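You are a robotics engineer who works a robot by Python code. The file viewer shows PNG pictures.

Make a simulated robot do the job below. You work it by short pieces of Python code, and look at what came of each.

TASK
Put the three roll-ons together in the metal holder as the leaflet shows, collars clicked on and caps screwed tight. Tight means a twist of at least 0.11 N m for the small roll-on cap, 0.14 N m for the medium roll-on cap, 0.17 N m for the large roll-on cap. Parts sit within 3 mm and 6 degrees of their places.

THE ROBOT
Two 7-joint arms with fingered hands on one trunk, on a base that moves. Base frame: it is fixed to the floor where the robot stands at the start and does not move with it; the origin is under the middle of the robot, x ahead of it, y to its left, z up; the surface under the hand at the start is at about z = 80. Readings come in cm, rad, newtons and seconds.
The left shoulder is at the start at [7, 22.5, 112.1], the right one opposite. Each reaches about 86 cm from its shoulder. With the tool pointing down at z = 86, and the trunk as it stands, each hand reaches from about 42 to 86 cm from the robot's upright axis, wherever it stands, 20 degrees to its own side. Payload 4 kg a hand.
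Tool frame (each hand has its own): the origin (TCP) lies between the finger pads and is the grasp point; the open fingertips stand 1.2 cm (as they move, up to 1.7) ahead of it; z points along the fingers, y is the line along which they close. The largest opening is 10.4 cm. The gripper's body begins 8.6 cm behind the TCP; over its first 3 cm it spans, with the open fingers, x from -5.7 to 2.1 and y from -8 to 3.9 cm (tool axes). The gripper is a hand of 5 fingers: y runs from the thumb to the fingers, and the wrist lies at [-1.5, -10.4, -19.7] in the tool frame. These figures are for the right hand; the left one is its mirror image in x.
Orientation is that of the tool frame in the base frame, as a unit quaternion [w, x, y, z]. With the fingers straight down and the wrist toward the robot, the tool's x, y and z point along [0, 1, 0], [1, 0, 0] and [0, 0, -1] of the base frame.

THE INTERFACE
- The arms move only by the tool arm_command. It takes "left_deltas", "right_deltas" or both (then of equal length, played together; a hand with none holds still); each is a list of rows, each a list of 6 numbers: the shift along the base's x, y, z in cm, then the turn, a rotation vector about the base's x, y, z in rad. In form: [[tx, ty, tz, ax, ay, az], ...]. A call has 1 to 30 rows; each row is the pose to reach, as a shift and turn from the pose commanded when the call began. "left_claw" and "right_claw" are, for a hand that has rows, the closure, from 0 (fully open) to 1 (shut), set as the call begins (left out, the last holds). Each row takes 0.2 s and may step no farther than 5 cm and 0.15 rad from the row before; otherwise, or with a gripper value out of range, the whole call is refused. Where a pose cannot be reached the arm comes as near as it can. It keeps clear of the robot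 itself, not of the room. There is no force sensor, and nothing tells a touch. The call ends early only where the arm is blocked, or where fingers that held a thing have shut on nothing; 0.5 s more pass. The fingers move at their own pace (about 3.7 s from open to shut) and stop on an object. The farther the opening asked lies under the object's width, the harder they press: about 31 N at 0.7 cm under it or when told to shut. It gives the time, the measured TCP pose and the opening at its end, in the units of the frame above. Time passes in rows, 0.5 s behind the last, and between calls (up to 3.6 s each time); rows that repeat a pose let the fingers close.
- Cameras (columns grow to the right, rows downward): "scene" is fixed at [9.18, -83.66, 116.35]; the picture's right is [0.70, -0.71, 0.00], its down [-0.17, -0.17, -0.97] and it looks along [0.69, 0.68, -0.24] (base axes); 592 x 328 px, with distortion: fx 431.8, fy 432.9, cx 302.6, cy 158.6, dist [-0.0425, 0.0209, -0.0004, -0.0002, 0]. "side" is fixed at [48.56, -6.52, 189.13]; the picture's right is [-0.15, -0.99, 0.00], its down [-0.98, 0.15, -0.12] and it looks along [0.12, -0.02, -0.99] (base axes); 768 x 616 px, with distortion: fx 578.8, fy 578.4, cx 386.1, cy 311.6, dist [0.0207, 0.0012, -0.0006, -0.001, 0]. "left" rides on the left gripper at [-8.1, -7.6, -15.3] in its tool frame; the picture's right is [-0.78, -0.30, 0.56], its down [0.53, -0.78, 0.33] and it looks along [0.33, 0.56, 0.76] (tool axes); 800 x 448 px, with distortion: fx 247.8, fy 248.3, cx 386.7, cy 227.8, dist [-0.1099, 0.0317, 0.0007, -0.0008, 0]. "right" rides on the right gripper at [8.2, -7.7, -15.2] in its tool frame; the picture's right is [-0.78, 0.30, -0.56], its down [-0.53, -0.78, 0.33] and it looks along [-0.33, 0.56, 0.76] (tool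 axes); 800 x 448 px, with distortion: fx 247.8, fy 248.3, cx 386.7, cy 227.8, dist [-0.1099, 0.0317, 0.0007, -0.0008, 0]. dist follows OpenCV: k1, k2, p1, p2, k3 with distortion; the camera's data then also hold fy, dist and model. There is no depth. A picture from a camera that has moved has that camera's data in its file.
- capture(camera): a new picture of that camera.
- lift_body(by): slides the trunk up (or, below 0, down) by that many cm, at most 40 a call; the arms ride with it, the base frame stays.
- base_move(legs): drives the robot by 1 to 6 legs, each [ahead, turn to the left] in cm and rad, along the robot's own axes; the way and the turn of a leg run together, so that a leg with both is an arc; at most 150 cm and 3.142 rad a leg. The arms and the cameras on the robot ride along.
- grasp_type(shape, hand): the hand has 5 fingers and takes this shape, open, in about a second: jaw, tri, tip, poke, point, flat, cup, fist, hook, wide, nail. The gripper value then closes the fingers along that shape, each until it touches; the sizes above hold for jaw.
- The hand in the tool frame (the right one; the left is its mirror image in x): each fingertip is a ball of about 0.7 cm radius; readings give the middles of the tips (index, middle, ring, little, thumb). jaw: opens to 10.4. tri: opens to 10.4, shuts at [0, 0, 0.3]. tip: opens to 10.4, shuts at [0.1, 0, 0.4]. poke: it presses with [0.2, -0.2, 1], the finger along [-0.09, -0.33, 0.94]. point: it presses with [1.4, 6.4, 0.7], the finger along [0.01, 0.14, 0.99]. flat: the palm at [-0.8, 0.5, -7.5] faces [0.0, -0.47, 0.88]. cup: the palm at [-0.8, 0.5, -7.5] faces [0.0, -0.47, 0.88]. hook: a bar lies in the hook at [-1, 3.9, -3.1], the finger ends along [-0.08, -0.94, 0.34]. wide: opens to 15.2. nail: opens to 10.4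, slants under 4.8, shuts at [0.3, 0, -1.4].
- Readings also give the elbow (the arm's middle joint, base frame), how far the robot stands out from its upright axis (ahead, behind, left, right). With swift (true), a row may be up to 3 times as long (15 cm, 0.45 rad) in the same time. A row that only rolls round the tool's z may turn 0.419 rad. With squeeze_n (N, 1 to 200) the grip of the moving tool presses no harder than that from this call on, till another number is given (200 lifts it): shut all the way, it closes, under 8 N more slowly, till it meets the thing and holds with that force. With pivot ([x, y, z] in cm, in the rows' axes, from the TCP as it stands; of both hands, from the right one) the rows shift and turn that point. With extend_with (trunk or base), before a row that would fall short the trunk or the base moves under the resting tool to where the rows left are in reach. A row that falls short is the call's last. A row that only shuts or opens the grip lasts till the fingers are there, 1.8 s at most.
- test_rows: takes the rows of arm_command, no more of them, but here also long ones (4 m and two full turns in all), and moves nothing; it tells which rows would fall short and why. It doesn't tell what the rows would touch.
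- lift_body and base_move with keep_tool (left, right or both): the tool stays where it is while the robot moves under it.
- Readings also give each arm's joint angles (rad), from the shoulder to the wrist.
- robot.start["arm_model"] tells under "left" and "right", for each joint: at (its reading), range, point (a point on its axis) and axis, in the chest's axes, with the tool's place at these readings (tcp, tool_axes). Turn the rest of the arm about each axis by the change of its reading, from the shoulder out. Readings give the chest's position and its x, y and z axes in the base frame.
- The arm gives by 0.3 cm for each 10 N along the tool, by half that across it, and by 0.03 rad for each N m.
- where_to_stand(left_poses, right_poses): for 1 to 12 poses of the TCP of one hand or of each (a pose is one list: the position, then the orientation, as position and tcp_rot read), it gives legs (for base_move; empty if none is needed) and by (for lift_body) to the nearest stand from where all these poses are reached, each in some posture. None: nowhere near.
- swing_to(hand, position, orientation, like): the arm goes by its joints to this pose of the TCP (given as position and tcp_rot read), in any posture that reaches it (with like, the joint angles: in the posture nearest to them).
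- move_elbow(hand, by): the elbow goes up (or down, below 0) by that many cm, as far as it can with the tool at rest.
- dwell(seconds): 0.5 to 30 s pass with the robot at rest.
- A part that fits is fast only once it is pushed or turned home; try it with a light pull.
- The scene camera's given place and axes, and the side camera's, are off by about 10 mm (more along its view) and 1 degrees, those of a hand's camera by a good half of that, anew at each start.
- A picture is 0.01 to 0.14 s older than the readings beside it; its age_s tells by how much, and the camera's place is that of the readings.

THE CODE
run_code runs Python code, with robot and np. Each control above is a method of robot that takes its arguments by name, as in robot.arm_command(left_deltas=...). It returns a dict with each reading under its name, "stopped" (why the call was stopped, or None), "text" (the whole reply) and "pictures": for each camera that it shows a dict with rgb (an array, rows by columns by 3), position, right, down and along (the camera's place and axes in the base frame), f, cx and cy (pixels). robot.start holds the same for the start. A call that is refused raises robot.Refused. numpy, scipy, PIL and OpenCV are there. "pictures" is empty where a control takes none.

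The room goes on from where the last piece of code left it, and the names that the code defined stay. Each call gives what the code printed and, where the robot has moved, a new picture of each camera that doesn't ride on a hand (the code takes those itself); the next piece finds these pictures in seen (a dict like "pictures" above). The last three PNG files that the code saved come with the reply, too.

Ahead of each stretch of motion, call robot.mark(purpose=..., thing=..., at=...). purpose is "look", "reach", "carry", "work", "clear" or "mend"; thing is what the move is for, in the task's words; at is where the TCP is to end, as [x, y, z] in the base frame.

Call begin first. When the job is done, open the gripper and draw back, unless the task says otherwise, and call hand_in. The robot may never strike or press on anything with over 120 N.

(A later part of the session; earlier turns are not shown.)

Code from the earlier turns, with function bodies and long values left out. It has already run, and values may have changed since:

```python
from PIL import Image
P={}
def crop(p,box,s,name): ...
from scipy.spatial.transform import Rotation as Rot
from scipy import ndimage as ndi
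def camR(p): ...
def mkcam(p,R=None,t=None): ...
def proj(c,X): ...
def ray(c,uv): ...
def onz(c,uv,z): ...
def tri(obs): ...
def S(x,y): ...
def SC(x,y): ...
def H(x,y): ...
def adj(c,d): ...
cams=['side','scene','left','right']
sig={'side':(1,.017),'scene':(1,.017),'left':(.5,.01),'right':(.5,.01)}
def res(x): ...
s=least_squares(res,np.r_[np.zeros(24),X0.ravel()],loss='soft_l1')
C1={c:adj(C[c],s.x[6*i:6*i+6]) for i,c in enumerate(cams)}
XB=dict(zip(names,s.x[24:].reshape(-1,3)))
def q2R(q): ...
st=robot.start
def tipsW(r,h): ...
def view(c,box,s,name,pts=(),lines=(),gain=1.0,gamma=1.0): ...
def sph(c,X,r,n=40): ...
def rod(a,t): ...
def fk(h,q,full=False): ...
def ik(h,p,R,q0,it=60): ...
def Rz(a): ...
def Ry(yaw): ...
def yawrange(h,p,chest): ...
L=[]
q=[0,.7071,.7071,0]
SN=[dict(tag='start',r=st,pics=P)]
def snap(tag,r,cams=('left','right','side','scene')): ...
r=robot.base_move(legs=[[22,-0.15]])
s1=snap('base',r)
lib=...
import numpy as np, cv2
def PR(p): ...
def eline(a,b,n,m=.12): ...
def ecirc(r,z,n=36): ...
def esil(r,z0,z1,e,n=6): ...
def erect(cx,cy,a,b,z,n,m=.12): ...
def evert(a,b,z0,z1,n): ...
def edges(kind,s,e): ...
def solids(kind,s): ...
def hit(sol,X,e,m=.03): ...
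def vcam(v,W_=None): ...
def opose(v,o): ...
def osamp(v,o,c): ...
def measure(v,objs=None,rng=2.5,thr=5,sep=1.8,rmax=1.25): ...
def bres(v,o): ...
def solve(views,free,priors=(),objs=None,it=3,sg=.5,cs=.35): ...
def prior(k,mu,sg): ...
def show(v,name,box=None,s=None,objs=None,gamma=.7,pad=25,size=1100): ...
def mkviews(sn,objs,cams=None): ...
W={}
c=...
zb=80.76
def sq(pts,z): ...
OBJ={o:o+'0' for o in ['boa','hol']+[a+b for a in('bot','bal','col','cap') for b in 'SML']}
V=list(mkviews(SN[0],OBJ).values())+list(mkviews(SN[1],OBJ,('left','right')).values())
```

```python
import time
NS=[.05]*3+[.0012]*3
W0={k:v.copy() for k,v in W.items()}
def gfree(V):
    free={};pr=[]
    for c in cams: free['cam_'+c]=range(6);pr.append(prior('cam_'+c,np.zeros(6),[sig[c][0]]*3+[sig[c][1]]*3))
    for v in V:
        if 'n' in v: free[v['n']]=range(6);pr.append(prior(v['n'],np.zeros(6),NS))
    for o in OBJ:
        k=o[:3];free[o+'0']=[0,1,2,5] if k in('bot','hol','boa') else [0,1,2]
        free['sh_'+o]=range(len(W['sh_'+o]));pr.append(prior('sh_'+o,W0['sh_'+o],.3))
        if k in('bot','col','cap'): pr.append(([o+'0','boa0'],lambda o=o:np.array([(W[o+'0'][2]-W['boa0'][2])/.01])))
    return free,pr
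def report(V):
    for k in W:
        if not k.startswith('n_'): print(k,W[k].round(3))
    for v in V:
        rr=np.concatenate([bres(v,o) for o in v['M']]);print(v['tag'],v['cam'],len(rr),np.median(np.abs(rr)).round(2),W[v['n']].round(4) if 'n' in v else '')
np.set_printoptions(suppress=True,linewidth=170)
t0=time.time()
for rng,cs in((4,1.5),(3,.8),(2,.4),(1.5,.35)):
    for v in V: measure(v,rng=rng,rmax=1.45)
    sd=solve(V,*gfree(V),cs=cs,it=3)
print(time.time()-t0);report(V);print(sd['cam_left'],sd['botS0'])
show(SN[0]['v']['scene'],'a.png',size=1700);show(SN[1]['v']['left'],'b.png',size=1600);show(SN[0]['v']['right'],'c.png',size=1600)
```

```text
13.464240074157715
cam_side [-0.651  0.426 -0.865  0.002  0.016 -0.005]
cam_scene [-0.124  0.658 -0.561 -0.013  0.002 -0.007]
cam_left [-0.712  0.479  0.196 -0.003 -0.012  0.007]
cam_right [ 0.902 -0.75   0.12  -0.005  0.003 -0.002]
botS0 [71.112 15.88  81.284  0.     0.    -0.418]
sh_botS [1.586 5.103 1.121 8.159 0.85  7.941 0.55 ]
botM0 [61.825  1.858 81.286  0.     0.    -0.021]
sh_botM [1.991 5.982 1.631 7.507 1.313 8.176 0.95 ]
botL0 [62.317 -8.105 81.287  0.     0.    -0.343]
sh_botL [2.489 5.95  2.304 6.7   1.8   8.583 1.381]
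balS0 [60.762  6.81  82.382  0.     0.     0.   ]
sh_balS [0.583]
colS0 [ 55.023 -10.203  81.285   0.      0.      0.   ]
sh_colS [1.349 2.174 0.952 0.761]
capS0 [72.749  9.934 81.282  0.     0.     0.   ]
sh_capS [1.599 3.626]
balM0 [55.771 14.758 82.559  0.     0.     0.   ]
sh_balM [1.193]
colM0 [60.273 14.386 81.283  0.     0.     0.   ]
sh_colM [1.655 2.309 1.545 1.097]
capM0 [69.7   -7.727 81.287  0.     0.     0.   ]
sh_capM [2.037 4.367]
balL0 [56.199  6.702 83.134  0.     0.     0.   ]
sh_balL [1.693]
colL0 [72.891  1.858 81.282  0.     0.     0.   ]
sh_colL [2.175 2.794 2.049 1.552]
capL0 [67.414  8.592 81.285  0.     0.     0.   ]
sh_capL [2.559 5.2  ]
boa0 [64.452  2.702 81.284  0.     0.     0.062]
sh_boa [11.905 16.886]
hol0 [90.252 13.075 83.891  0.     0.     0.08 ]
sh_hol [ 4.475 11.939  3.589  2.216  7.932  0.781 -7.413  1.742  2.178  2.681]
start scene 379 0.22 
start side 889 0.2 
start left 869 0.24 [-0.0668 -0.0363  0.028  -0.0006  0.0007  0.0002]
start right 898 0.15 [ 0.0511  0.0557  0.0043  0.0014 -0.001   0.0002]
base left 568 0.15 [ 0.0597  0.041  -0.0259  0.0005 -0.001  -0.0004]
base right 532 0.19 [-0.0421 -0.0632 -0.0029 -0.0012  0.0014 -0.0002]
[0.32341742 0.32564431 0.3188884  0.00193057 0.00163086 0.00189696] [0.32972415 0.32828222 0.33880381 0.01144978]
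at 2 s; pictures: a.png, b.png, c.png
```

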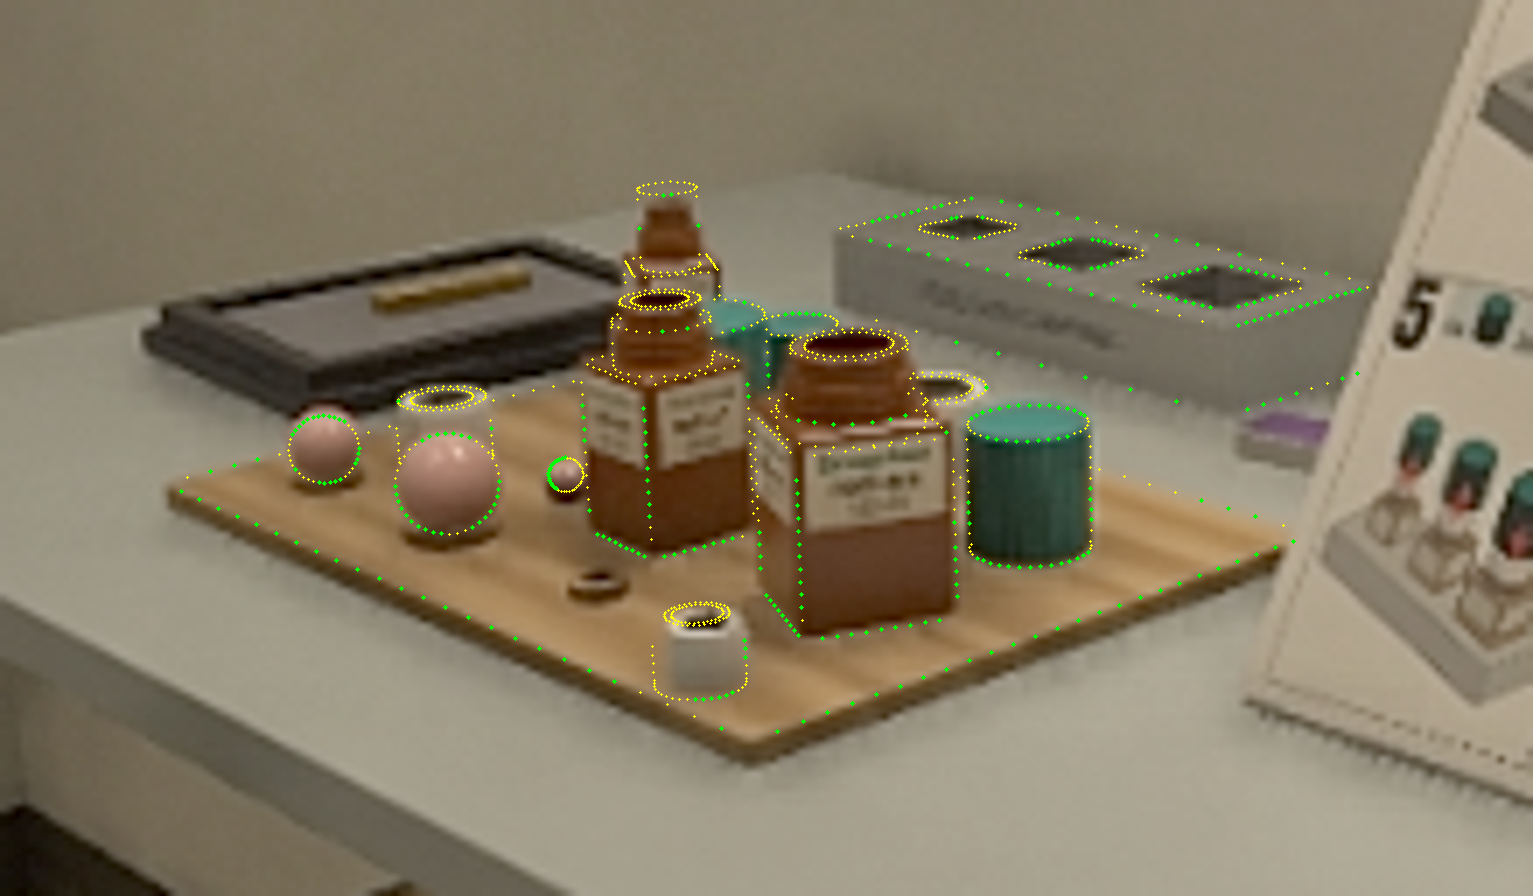

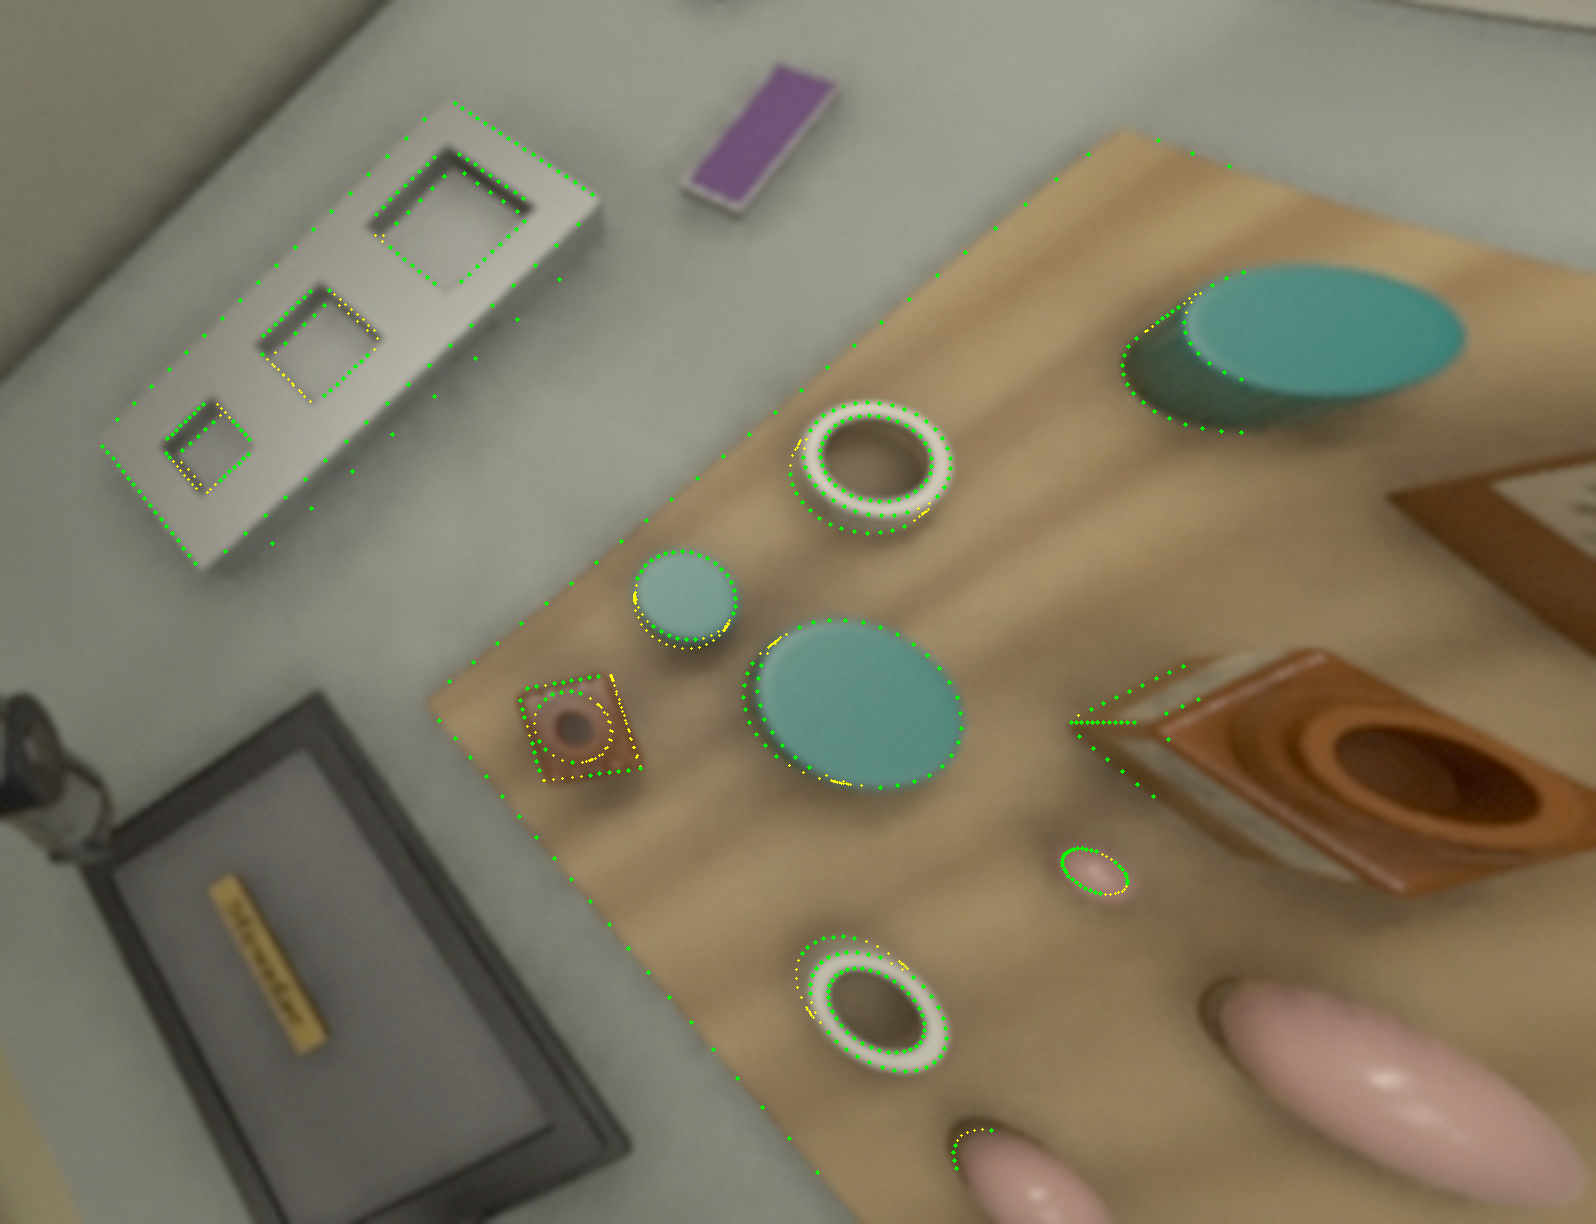

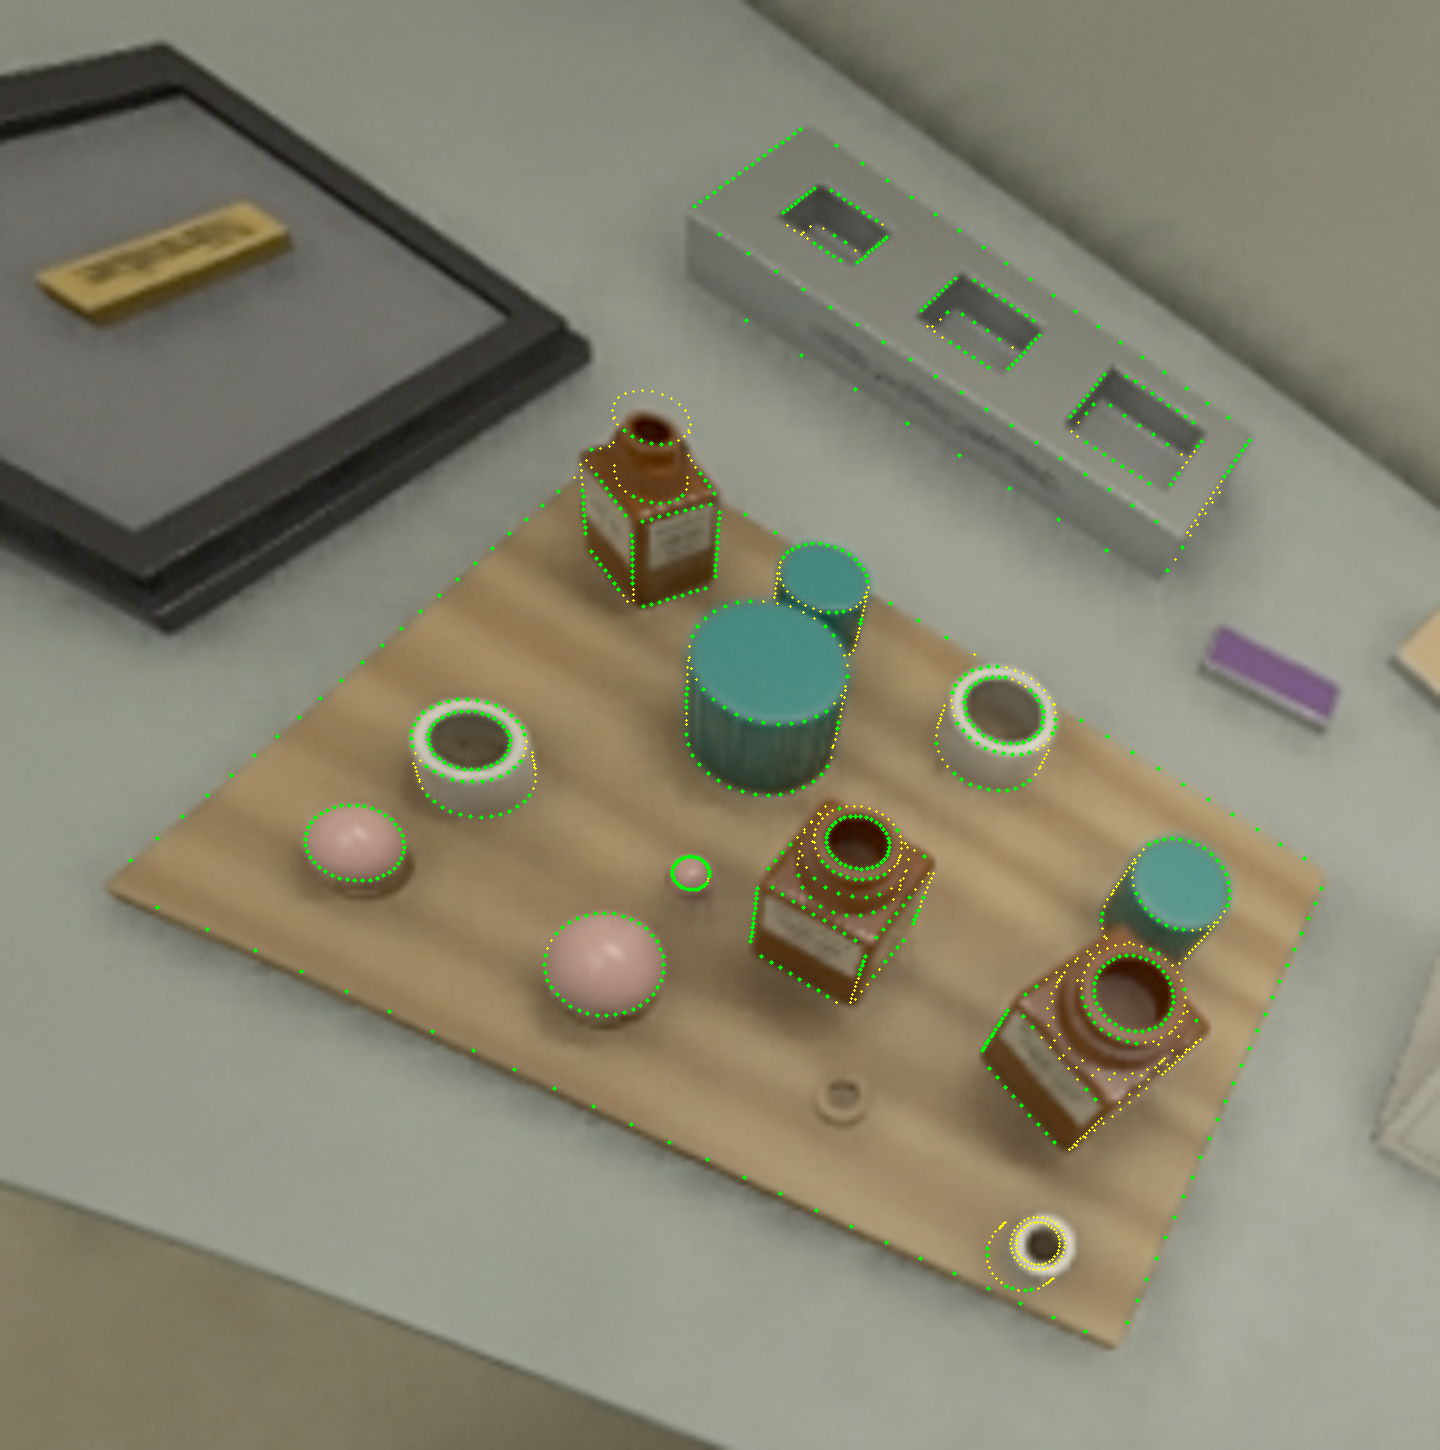

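```python
lib=lib.replace("G=np.linalg.norm(pr[:,4:]-pr[:,:-4],axis=2)","pr=feat(o,pr,v);G=np.linalg.norm(pr[:,4:]-pr[:,:-4],axis=2)")
def feat(o,pr,v):
    if o[:3]=='bal':
        if v['objs'][o].endswith('0') and len(v['objs'][o])==5: return 2*(pr@np.array([.85,-2.,1.25]))[...,None]
        return 2*(pr@np.array([1,-2.,1.1]))[...,None]
    return pr
exec(lib)
for nm in('side','left','right'):
    v=SN[0]['v'][nm];c=vcam(v)
    print(nm,[c['rgb'][int(u[1]),int(u[0])] for u in proj(c,np.array([[65,14,81.3],[58,-3,81.3],[55.5,6,84],[80,10,80]]))])
RB=dict(S=.8,M=1.25,L=1.75)
for z,rr in RB.items():
    W['sh_bal'+z][:]=rr
    W['sh_col'+z][:]=[rr+.42,rr+1.05,rr+.3,rr*.88]
    W['sh_bot'+z][:]=[rr+.78,6.0,rr+.42,7.2,rr+.06,.8*rr+7.18,.78*rr]
W['colS0'][:2]=XB['colS'][:2]+[-.5,.06];W['botS0'][5]=-.335;W['balS0'][2]=82.1
W0={k:v.copy() for k,v in W.items()}
def gfree(V):
    free={};pr=[]
    for c in cams: free['cam_'+c]=range(6);pr.append(prior('cam_'+c,np.zeros(6),[sig[c][0]]*3+[sig[c][1]]*3))
    for v in V:
        if 'n' in v: free[v['n']]=range(6);pr.append(prior(v['n'],np.zeros(6),NS))
    for o in OBJ:
        k=o[:3];free[o+'0']=[0,1,2,5] if k in('bot','hol','boa') else [0,1,2]
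        free['sh_'+o]=range(len(W['sh_'+o]));pr.append(prior('sh_'+o,W0['sh_'+o],{'bot':[.02,.05,.01,.05,.02,.1,.05],'bal':.01,'col':[.01,.1,.02,.02]}.get(k,.2)))
        if k in('bot','col','cap'): pr.append(([o+'0','capL0'],lambda o=o:np.array([(W[o+'0'][2]-W['capL0'][2])/.01]))) if o!='capL' else None
    return free,pr
for v in V: v['skip']={'hol':[4,5,6,7],'boa':[0,3] if v['cam']=='scene' else [3] if v['tag']=='start' else []}
for rng,cs in((2,.5),(1.5,.35),(1.5,.35)):
    for v in V: measure(v,rng=rng,rmax=1.6,sep=1.5)
    sd=solve(V,*gfree(V),cs=cs,it=3)
report(V)
show(SN[0]['v']['scene'],'a.png',size=1700);show(SN[0]['v']['left'],'b.png',size=1700);show(SN[0]['v']['right'],'c.png',size=1600)
```

```text
side [array([139, 109,  78], dtype=uint8), array([122,  94,  66], dtype=uint8), array([168, 121, 111], dtype=uint8), array([140, 139, 129], dtype=uint8)]
left [array([125, 100,  65], dtype=uint8), array([106,  82,  50], dtype=uint8), array([153, 113,  96], dtype=uint8), array([127, 129, 111], dtype=uint8)]
right [array([127, 101,  65], dtype=uint8), array([114,  92,  61], dtype=uint8), array([148, 110,  95], dtype=uint8), array([128, 133, 117], dtype=uint8)]
cam_side [-0.701  0.337 -0.689  0.003  0.014 -0.004]
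cam_scene [-0.29  -0.04  -0.508 -0.013  0.    -0.008]
cam_left [-0.635  0.627  0.191 -0.004 -0.013  0.008]
cam_right [ 0.876 -0.692  0.059 -0.004  0.003 -0.001]
botS0 [71.184 16.058 81.116  0.     0.    -0.367]
sh_botS [1.585 5.955 1.224 7.204 0.851 7.892 0.579]
botM0 [61.911  1.982 81.115  0.     0.    -0.02 ]
sh_botM [2.007 5.998 1.667 7.192 1.321 8.163 0.967]
botL0 [62.405 -8.014 81.118  0.     0.    -0.347]
sh_botL [2.511 5.986 2.171 7.202 1.808 8.547 1.38 ]
balS0 [60.817  6.954 81.948  0.     0.     0.   ]
sh_balS [0.767]
colS0 [ 55.214 -10.392  81.113   0.      0.      0.   ]
sh_colS [1.219 1.869 1.093 0.703]
capS0 [72.886 10.096 81.113  0.     0.     0.   ]
sh_capS [1.614 3.62 ]
balM0 [55.748 14.838 82.583  0.     0.     0.   ]
sh_balM [1.23]
colM0 [60.37  14.578 81.114  0.     0.     0.   ]
sh_colM [1.67  2.262 1.552 1.101]
capM0 [69.827 -7.624 81.114  0.     0.     0.   ]
sh_capM [2.06  4.355]
balL0 [56.264  6.834 82.917  0.     0.     0.   ]
sh_balL [1.729]
colL0 [73.031  1.993 81.113  0.     0.     0.   ]
sh_colL [2.173 2.748 2.056 1.555]
capL0 [67.535  8.75  81.115  0.     0.     0.   ]
sh_capL [2.578 5.189]
boa0 [64.584  2.86  81.1    0.     0.     0.06 ]
sh_boa [11.923 16.927]
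hol0 [90.459 13.255 83.721  0.     0.     0.079]
sh_hol [ 4.497 11.987  3.589  2.215  7.975  0.779 -7.445  1.743  2.187  2.689]
start scene 404 0.18 
start side 947 0.19 
start left 930 0.24 [-0.1025 -0.0181  0.0442 -0.0008  0.0013  0.0005]
start right 983 0.14 [ 0.0283  0.0597  0.0283  0.0013 -0.0003  0.0004]
base left 752 0.16 [ 0.0963  0.0243 -0.042   0.0007 -0.0015 -0.0006]
base right 727 0.18 [-0.0197 -0.0667 -0.0275 -0.0012  0.0007 -0.0004]
at 2 s; pictures: a.png, b.png, c.png
```

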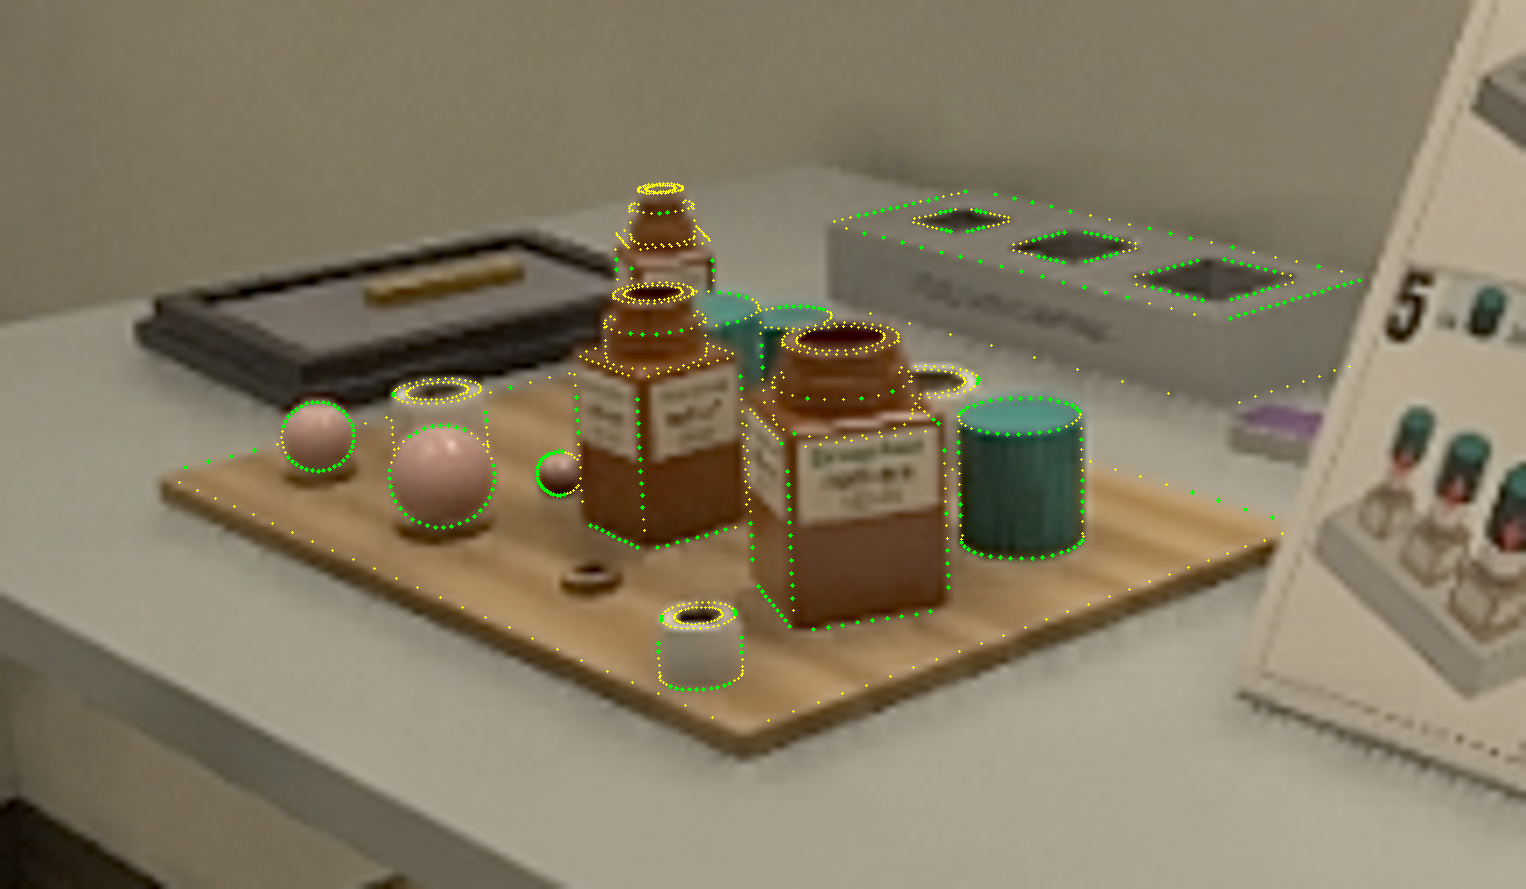

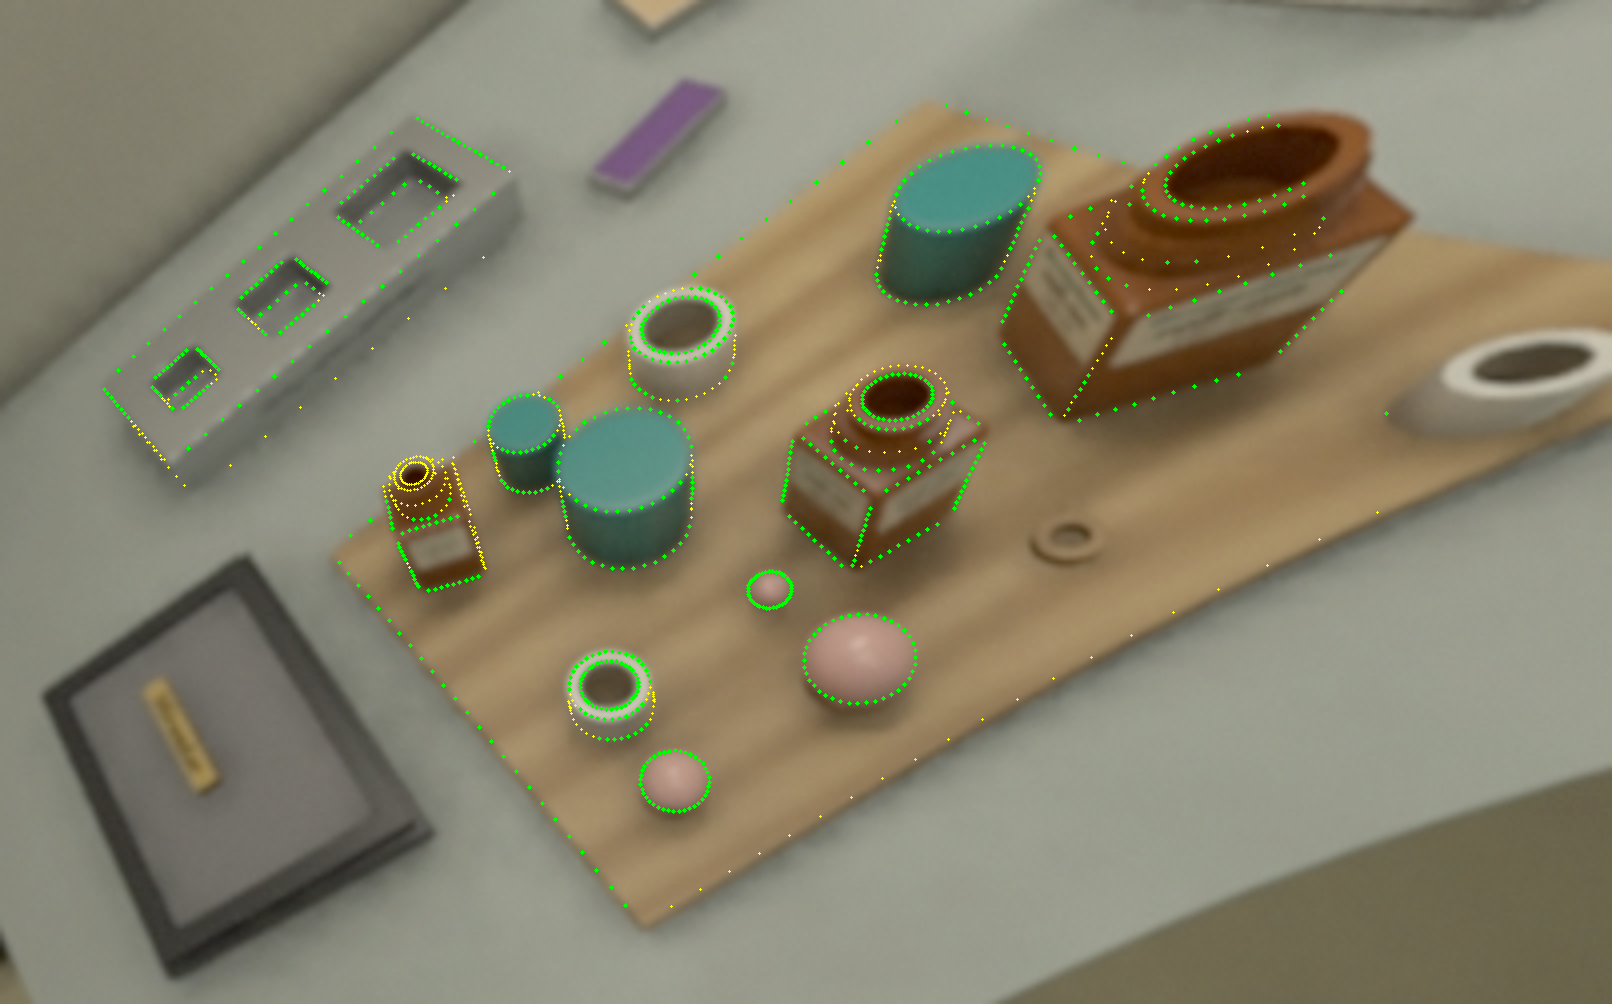

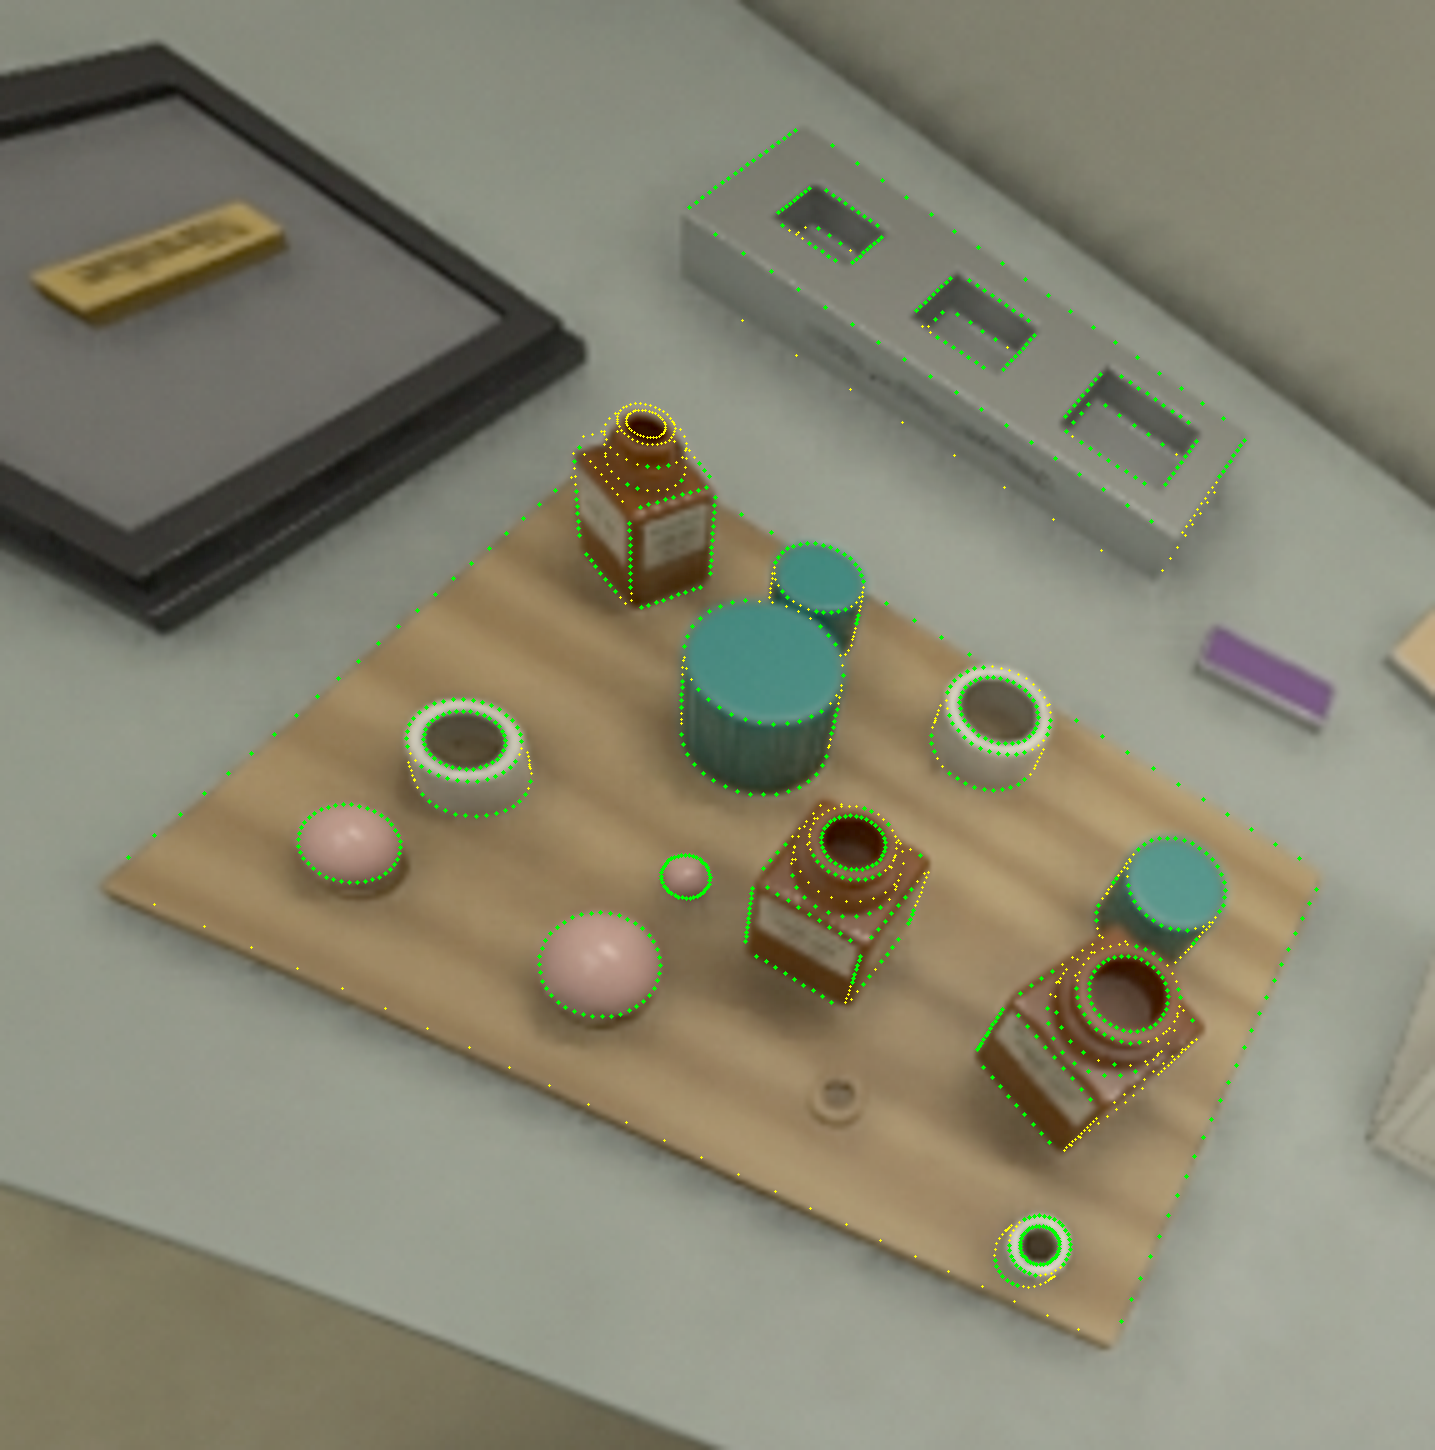

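```python
W['sh_botS'][[1,3,5]]=[5.45,6.7,7.55];W['sh_botM'][[1,3]]=[5.9,7.2];W['sh_botL'][[1,3]]=[6.25,7.6]
W0={k:v.copy() for k,v in W.items()}
for rng,cs in((1.5,.35),(1.5,.35)):
    for v in V: measure(v,rng=rng,rmax=1.6,sep=1.5)
    sd=solve(V,*gfree(V),cs=cs,it=2)
for z in 'SML': print(W['bot'+z+'0'].round(3),W['sh_bot'+z].round(2))
robot.mark(purpose='reach',thing='small roll-on bottle',at=[71.2,16,85.5])
r=robot.grasp_type(shape='tri',hand='left')
print(r['text'])
sn=snap('tri',r);vv=mkviews(sn,OBJ)
c=vcam(vv['left']);a=view(c,(280,160,480,380),4,None,lines=[sph(c,X,.7) for X in tipsW(r,'left')],gamma=.6)
c=vcam(vv['right']);b=view(c,(300,160,500,380),4,None,lines=[sph(c,X,.7) for X in tipsW(r,'right')],gamma=.6)
Image.fromarray(np.hstack([a,b])).save('a.png')
c=vcam(vv['side']);view(c,(40,100,180,240),6,'b.png',lines=[sph(c,X,.7) for X in tipsW(r,'left')],gamma=.6);
```

```text
[71.181 16.067 81.145  0.     0.    -0.37 ] [1.6  5.42 1.23 6.71 0.85 7.53 0.58]
[61.901  1.984 81.146  0.     0.    -0.029] [2.   5.91 1.66 7.2  1.32 8.16 0.97]
[62.395 -8.009 81.146  0.     0.    -0.357] [2.51 6.17 2.17 7.61 1.81 8.54 1.38]
time: 3.0
left_position: [79.07, 20.94, 113.2]
left_tcp_rot: [0.0, 0.757, 0.653, 0.0]
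left_finger_gap: 10.24
left_shape: tri
left_fingertips: [[-0.82, 5.78, 0.29], [0.87, 5.87, 0.39], [2.54, -0.78, -5.18], [3.63, -0.83, -5.44], [0.07, -5.82, 0.23]]
left_joint angles: [1.323, 0.826, -0.471, 1.833, 1.072, -2.011, 0.569]
left_elbow: [58.79, 39.64, 108.0]
right_position: [69.0, -21.62, 114.13]
right_tcp_rot: [0.0, 0.758, 0.653, -0.001]
right_finger_gap: 10.38
right_shape: jaw
right_fingertips: [[0.57, 5.79, 0.25], [-1.15, 5.95, 0.34], [-2.8, 5.91, 0.02], [-4.3, 5.64, -1.8], [0.07, -5.9, 0.2]]
right_joint angles: [1.649, 0.578, -0.916, 1.946, 1.215, -2.011, 1.131]
right_elbow: [51.59, -45.49, 115.68]
trunk travel left (down, up): [-61.6, 32.4]
robot x, y, heading: [22.37, -1.92, -0.151]
stands out: [60.3, 27.0, 54.2, 46.9]
chest position: [22.28, -1.77, 112.01]
chest axes: [[0.989, -0.1482, -0.0002], [0.1482, 0.989, 0.0], [0.0002, 0.0, 1.0]]
at 3 s; pictures: scene, side, a.png, b.png
```

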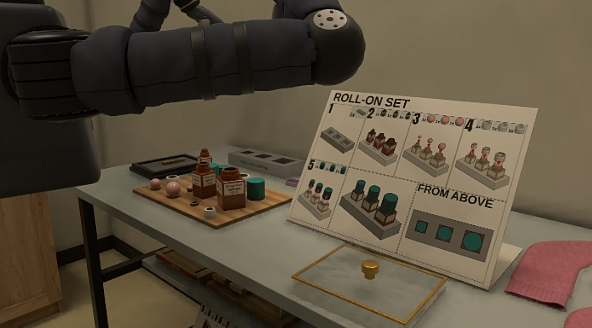

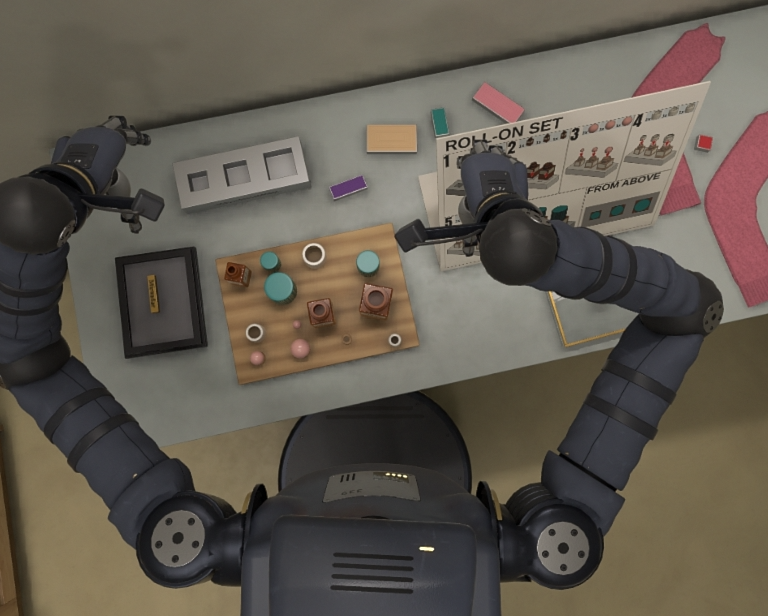

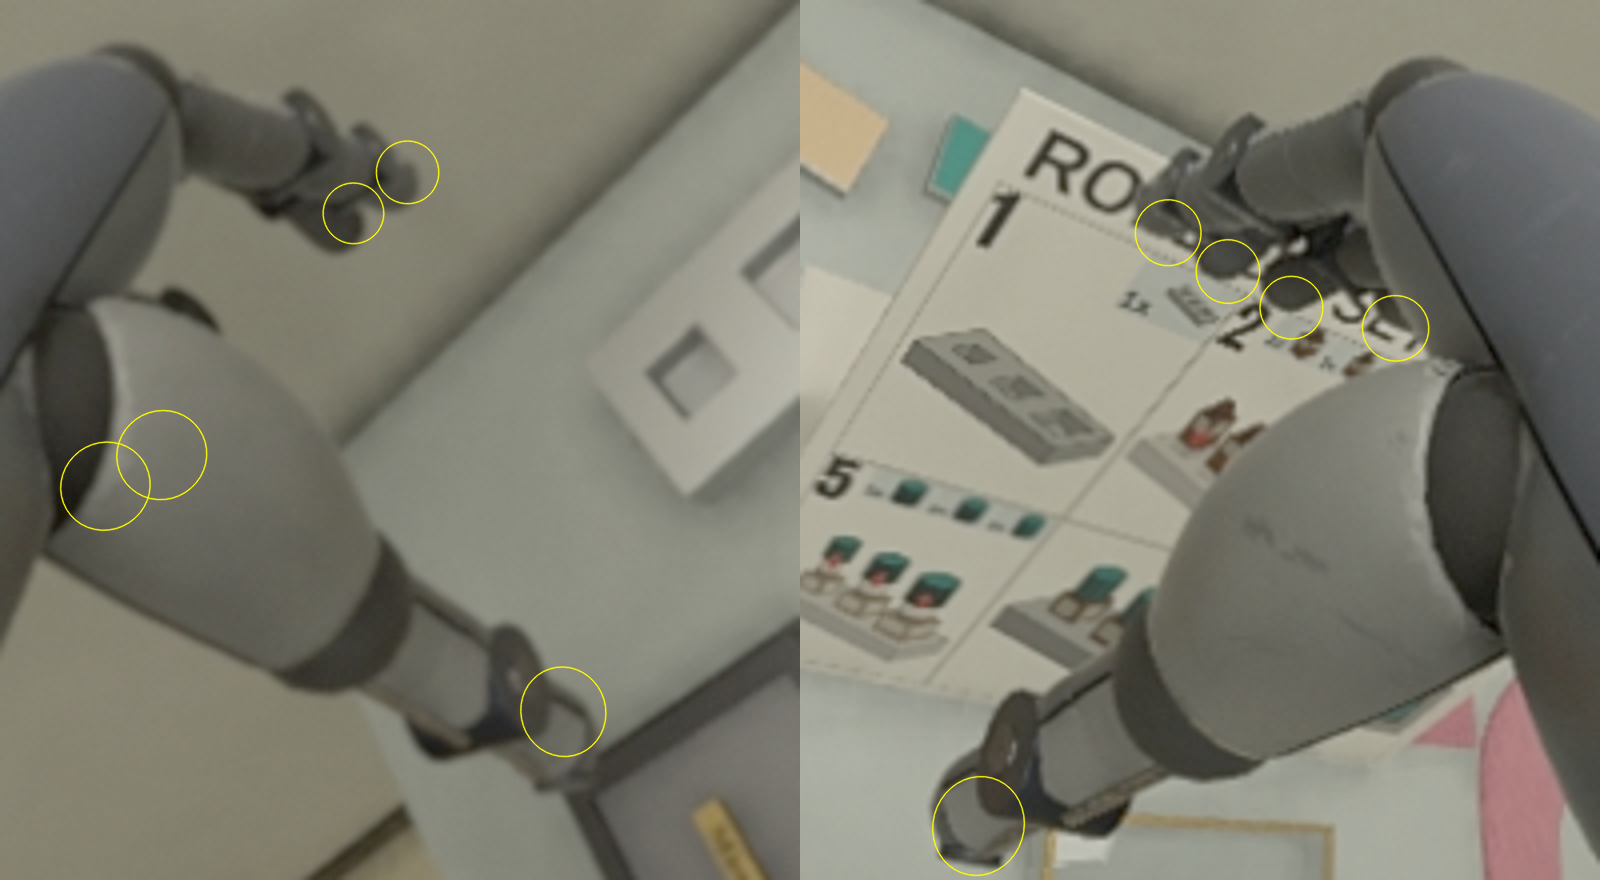

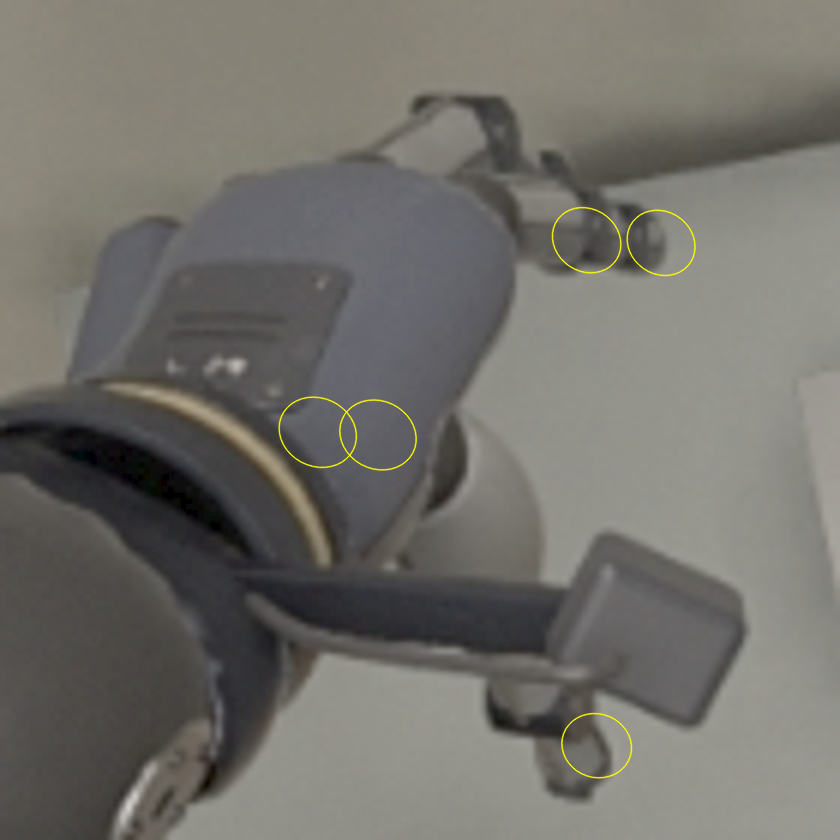

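```python
NS=[.08]*3+[.0012]*3
PT=[]
def addpt(v,X,uv,sg=1.2): PT.append((v,np.array(X),np.array(uv)-.5,sg))
tl=tipsW(r,'left');tr=tipsW(r,'right')
for i,(x,y) in zip((0,1,4),((392,182),(335,222),(560,745))): addpt(vv['left'],tl[i],(280+x/4,160+y/4))
for i,(x,y) in zip((0,1,4),((370,215),(428,252),(170,812))): addpt(vv['right'],tr[i],(300+x/4,160+y/4))
for i,(x,y) in zip((0,4),((640,238),(572,760))): addpt(vv['side'],tl[i],(40+x/6,100+y/6))
for i,(x,y) in zip((0,4),((500,220),(522,777))): addpt(SN[0]['v']['side'],tipsW(st,'left')[i],(x/6,310+y/6))
def ptres(v,X,uv,sg): return (proj(adj(v['c0'],W['cam_'+v['cam']]),X)[0]-uv)/sg
def gsolve(V,rounds=((1.5,.35),),it=2):
    for rng,cs in rounds:
        for v in V: measure(v,rng=rng,rmax=1.6,sep=1.5)
        free,pr=gfree(V);pr+=[(['cam_'+p[0]['cam']],lambda p=p:ptres(*p)) for p in PT]
        for k,ix in XF.items(): free[k]=ix
        sd=solve(V,free,pr+XP,cs=cs,it=it)
    return sd
XF={};XP=[]
for k in('left','right'): vv[k]['skip']={'hol':[4,5,6,7]};V.append(vv[k])
sd=gsolve(V,((2,.6),(1.5,.35),(1.5,.35)));report(V);print(sd['cam_left'],[ptres(*p).round(1) for p in PT])

from scipy.spatial.transform import Slerp
CMD=dict(left=[np.array([79.1,20.96,113.15]),q2R(r['left_tcp_rot'])],right=[np.array([69.05,-21.7,114.03]),q2R(r['right_tcp_rot'])])
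def path(h,wps,v=4.2,w=.13,blend=4.,nmin=1,vend=None):
    p0,R0=CMD[h];Ps=[p0]+[np.array(p,float) for p,_ in wps];Rs=[R0]
    for _,R in wps: Rs.append(Rs[-1] if R is None else R)
    Q=np.array([np.r_[p-p0,Rot.from_matrix(R@R0.T).as_rotvec()*v/w] for p,R in zip(Ps,Rs)])
    nrm=lambda d:np.maximum(np.linalg.norm(d[...,:3],axis=-1),np.linalg.norm(d[...,3:],axis=-1))
    pts=[Q[0]]
    for i in range(1,len(Q)-1):
        a=Q[i-1]-Q[i];b=Q[i+1]-Q[i];A=Q[i]+a*min(.5,blend/nrm(a));B=Q[i]+b*min(.5,blend/nrm(b))
        pts+=[(1-t)**2*A+2*t*(1-t)*Q[i]+t*t*B for t in np.linspace(0,1,12)]
    pts=np.array(pts+[Q[-1]]);s=np.r_[0,np.cumsum(nrm(np.diff(pts,axis=0)))];L=s[-1]
    for n in range(nmin,31):
        k=np.arange(n);sp=np.minimum(np.minimum(1,.3+.3*k),.2+.27*k[::-1])
        if sp.sum()*v>=L:break
    si=np.cumsum(sp)/sp.sum()*L;rows=np.array([np.interp(si,s,pts[:,j]) for j in range(6)]).T;rows[:,3:]*=w/v
    return rows
LOG=[]
def send(h,rows,claw=None,**kw):
    global r
    a={h+'_deltas':np.array(rows).round(5).tolist()}
    if claw is not None:a[h+'_claw']=float(claw)
    r=robot.arm_command(**a,**kw);d=np.array(rows[-1])
    CMD[h]=[CMD[h][0]+d[:3],Rot.from_rotvec(d[3:]).as_matrix()@CMD[h][1]]
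    p=np.array(r[h+'_position']);R=q2R(r[h+'_tcp_rot']);LOG.append((h,CMD[h][0].copy(),CMD[h][1].copy(),r))
    print('t',r['time'],'n',len(rows),'pos',p,'err',(p-CMD[h][0]).round(2),Rot.from_matrix(R@CMD[h][1].T).as_rotvec().round(4),'gap',r[h+'_finger_gap'],'tips',[r[h+'_fingertips'][i] for i in(0,1,4)],'q',r[h+'_joint angles'],'chest z',r['chest position'][2])
    if r['stopped']: print('STOPPED',r['stopped'],r['text']);raise RuntimeError('stopped')
    return r
def go(wps,claw=None,h='left',sq=None,**kw):
    return send(h,path(h,wps,**kw),claw,**({'squeeze_n':sq} if sq else {}))
def test(wps,h='left',**kw): print(robot.test_rows(**{h+'_deltas':path(h,wps,**kw).round(4).tolist()})['text'])
def cl(gap): return 1-gap/10.4
test([([71.2,15.8,92],Ry(-20)),([71.2,15.8,85.5],None),([90,21,92],Ry(4.5)),([62,-8,87],Ry(-20))])
test([([56,15,82],Ry(0)),([55,-10,82],Ry(-20))])
test([([91,6,92],Ry(50)),([91,6,92],Ry(-80))])
```

```text
cam_side [-0.604  0.11  -0.991  0.002  0.015  0.003]
cam_scene [-0.851 -0.074 -0.786 -0.014  0.007 -0.006]
cam_left [-0.305  0.399 -0.133 -0.002 -0.009  0.014]
cam_right [ 0.847 -0.955 -0.301 -0.009  0.005  0.003]
botS0 [71.371 15.749 80.703  0.     0.    -0.376]
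sh_botS [1.599 5.42  1.227 6.713 0.857 7.528 0.583]
botM0 [61.961  1.7   80.705  0.     0.    -0.034]
sh_botM [2.006 5.903 1.66  7.201 1.328 8.191 0.978]
botL0 [62.394 -8.309 80.704  0.     0.    -0.368]
sh_botL [2.519 6.15  2.167 7.619 1.809 8.575 1.384]
balS0 [60.891  6.691 81.584  0.     0.     0.   ]
sh_balS [0.751]
colS0 [ 55.171 -10.635  80.703   0.      0.      0.   ]
sh_colS [1.216 1.883 1.093 0.706]
capS0 [73.004  9.742 80.7    0.     0.     0.   ]
sh_capS [1.616 3.629]
balM0 [55.881 14.611 82.209  0.     0.     0.   ]
sh_balM [1.222]
colM0 [60.502 14.324 80.703  0.     0.     0.   ]
sh_colM [1.67  2.286 1.557 1.102]
capM0 [69.821 -7.97  80.703  0.     0.     0.   ]
sh_capM [2.061 4.366]
balL0 [56.341  6.593 82.559  0.     0.     0.   ]
sh_balL [1.717]
colL0 [73.093  1.635 80.701  0.     0.     0.   ]
sh_colL [2.177 2.755 2.058 1.562]
capL0 [67.639  8.433 80.703  0.     0.     0.   ]
sh_capL [2.58  5.218]
boa0 [64.64   2.564 80.705  0.     0.     0.053]
sh_boa [11.928 16.933]
hol0 [90.62  12.787 83.284  0.     0.     0.071]
sh_hol [ 4.491 11.995  3.589  2.245  7.981  0.78  -7.444  1.742  2.19   2.693]
start scene 403 0.18 
start side 940 0.18 
start left 929 0.26 [-0.1556  0.0472  0.1128  0.      0.0006  0.001 ]
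start right 991 0.15 [ 0.1003  0.1687  0.0626  0.0014 -0.0007  0.0003]
base left 755 0.15 [ 0.0641 -0.0695 -0.0599  0.0002 -0.0011 -0.0006]
base right 722 0.15 [ 0.0166 -0.1263 -0.0375 -0.0011  0.0001 -0.0005]
tri left 766 0.15 [-0.0191 -0.0091 -0.0445 -0.0002  0.0004 -0.0005]
tri right 743 0.15 [ 0.033  -0.0016 -0.0355 -0.0002  0.0009 -0.0001]
[0.059589   0.06168101 0.08582763 0.00144783 0.00124265 0.00141054] [array([0.3, 0.5]), array([0.8, 0.8]), array([-1.6, -1.5]), array([-0.8,  0. ]), array([-0.2,  0.5]), array([1. , 1.2]), array([-0.5,  1.5]), array([ 0.5, -0.7]), array([ 0.3, -0.4]), array([-0.7, -1. ])]
every row is in reach
left fingertips at the last pose, as now bent (base frame): [[67.1, -10.7, 86.8], [67.8, -9.1, 86.7], [62.0, -5.3, 92.3], [62.3, -4.3, 92.6], [56.4, -5.9, 86.9]]
left hand would fall short: row 7, 8, 9, 10, 11, 12, 13, 14, 15, 16, 17, 18 (row 7: joint 4 at its end (1 is at the shoulder); short by 2.2 cm and 0.017 rad; another posture of the arm reaches the last pose; with extend_with the robot looks for a place from which the rows are in reach)
left fingertips at the last pose, as now bent (base frame): [[60.1, -12.7, 81.8], [60.8, -11.1, 81.7], [55.0, -7.3, 87.3], [55.3, -6.3, 87.6], [49.4, -7.9, 81.9]]
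every row is in reach
left fingertips at the last pose, as now bent (base frame): [[91.1, 0.2, 91.8], [92.8, 0.4, 91.7], [93.2, 7.3, 97.3], [94.3, 7.5, 97.6], [89.9, 11.9, 91.9]]
at 3 s; pictures: scene, side
```

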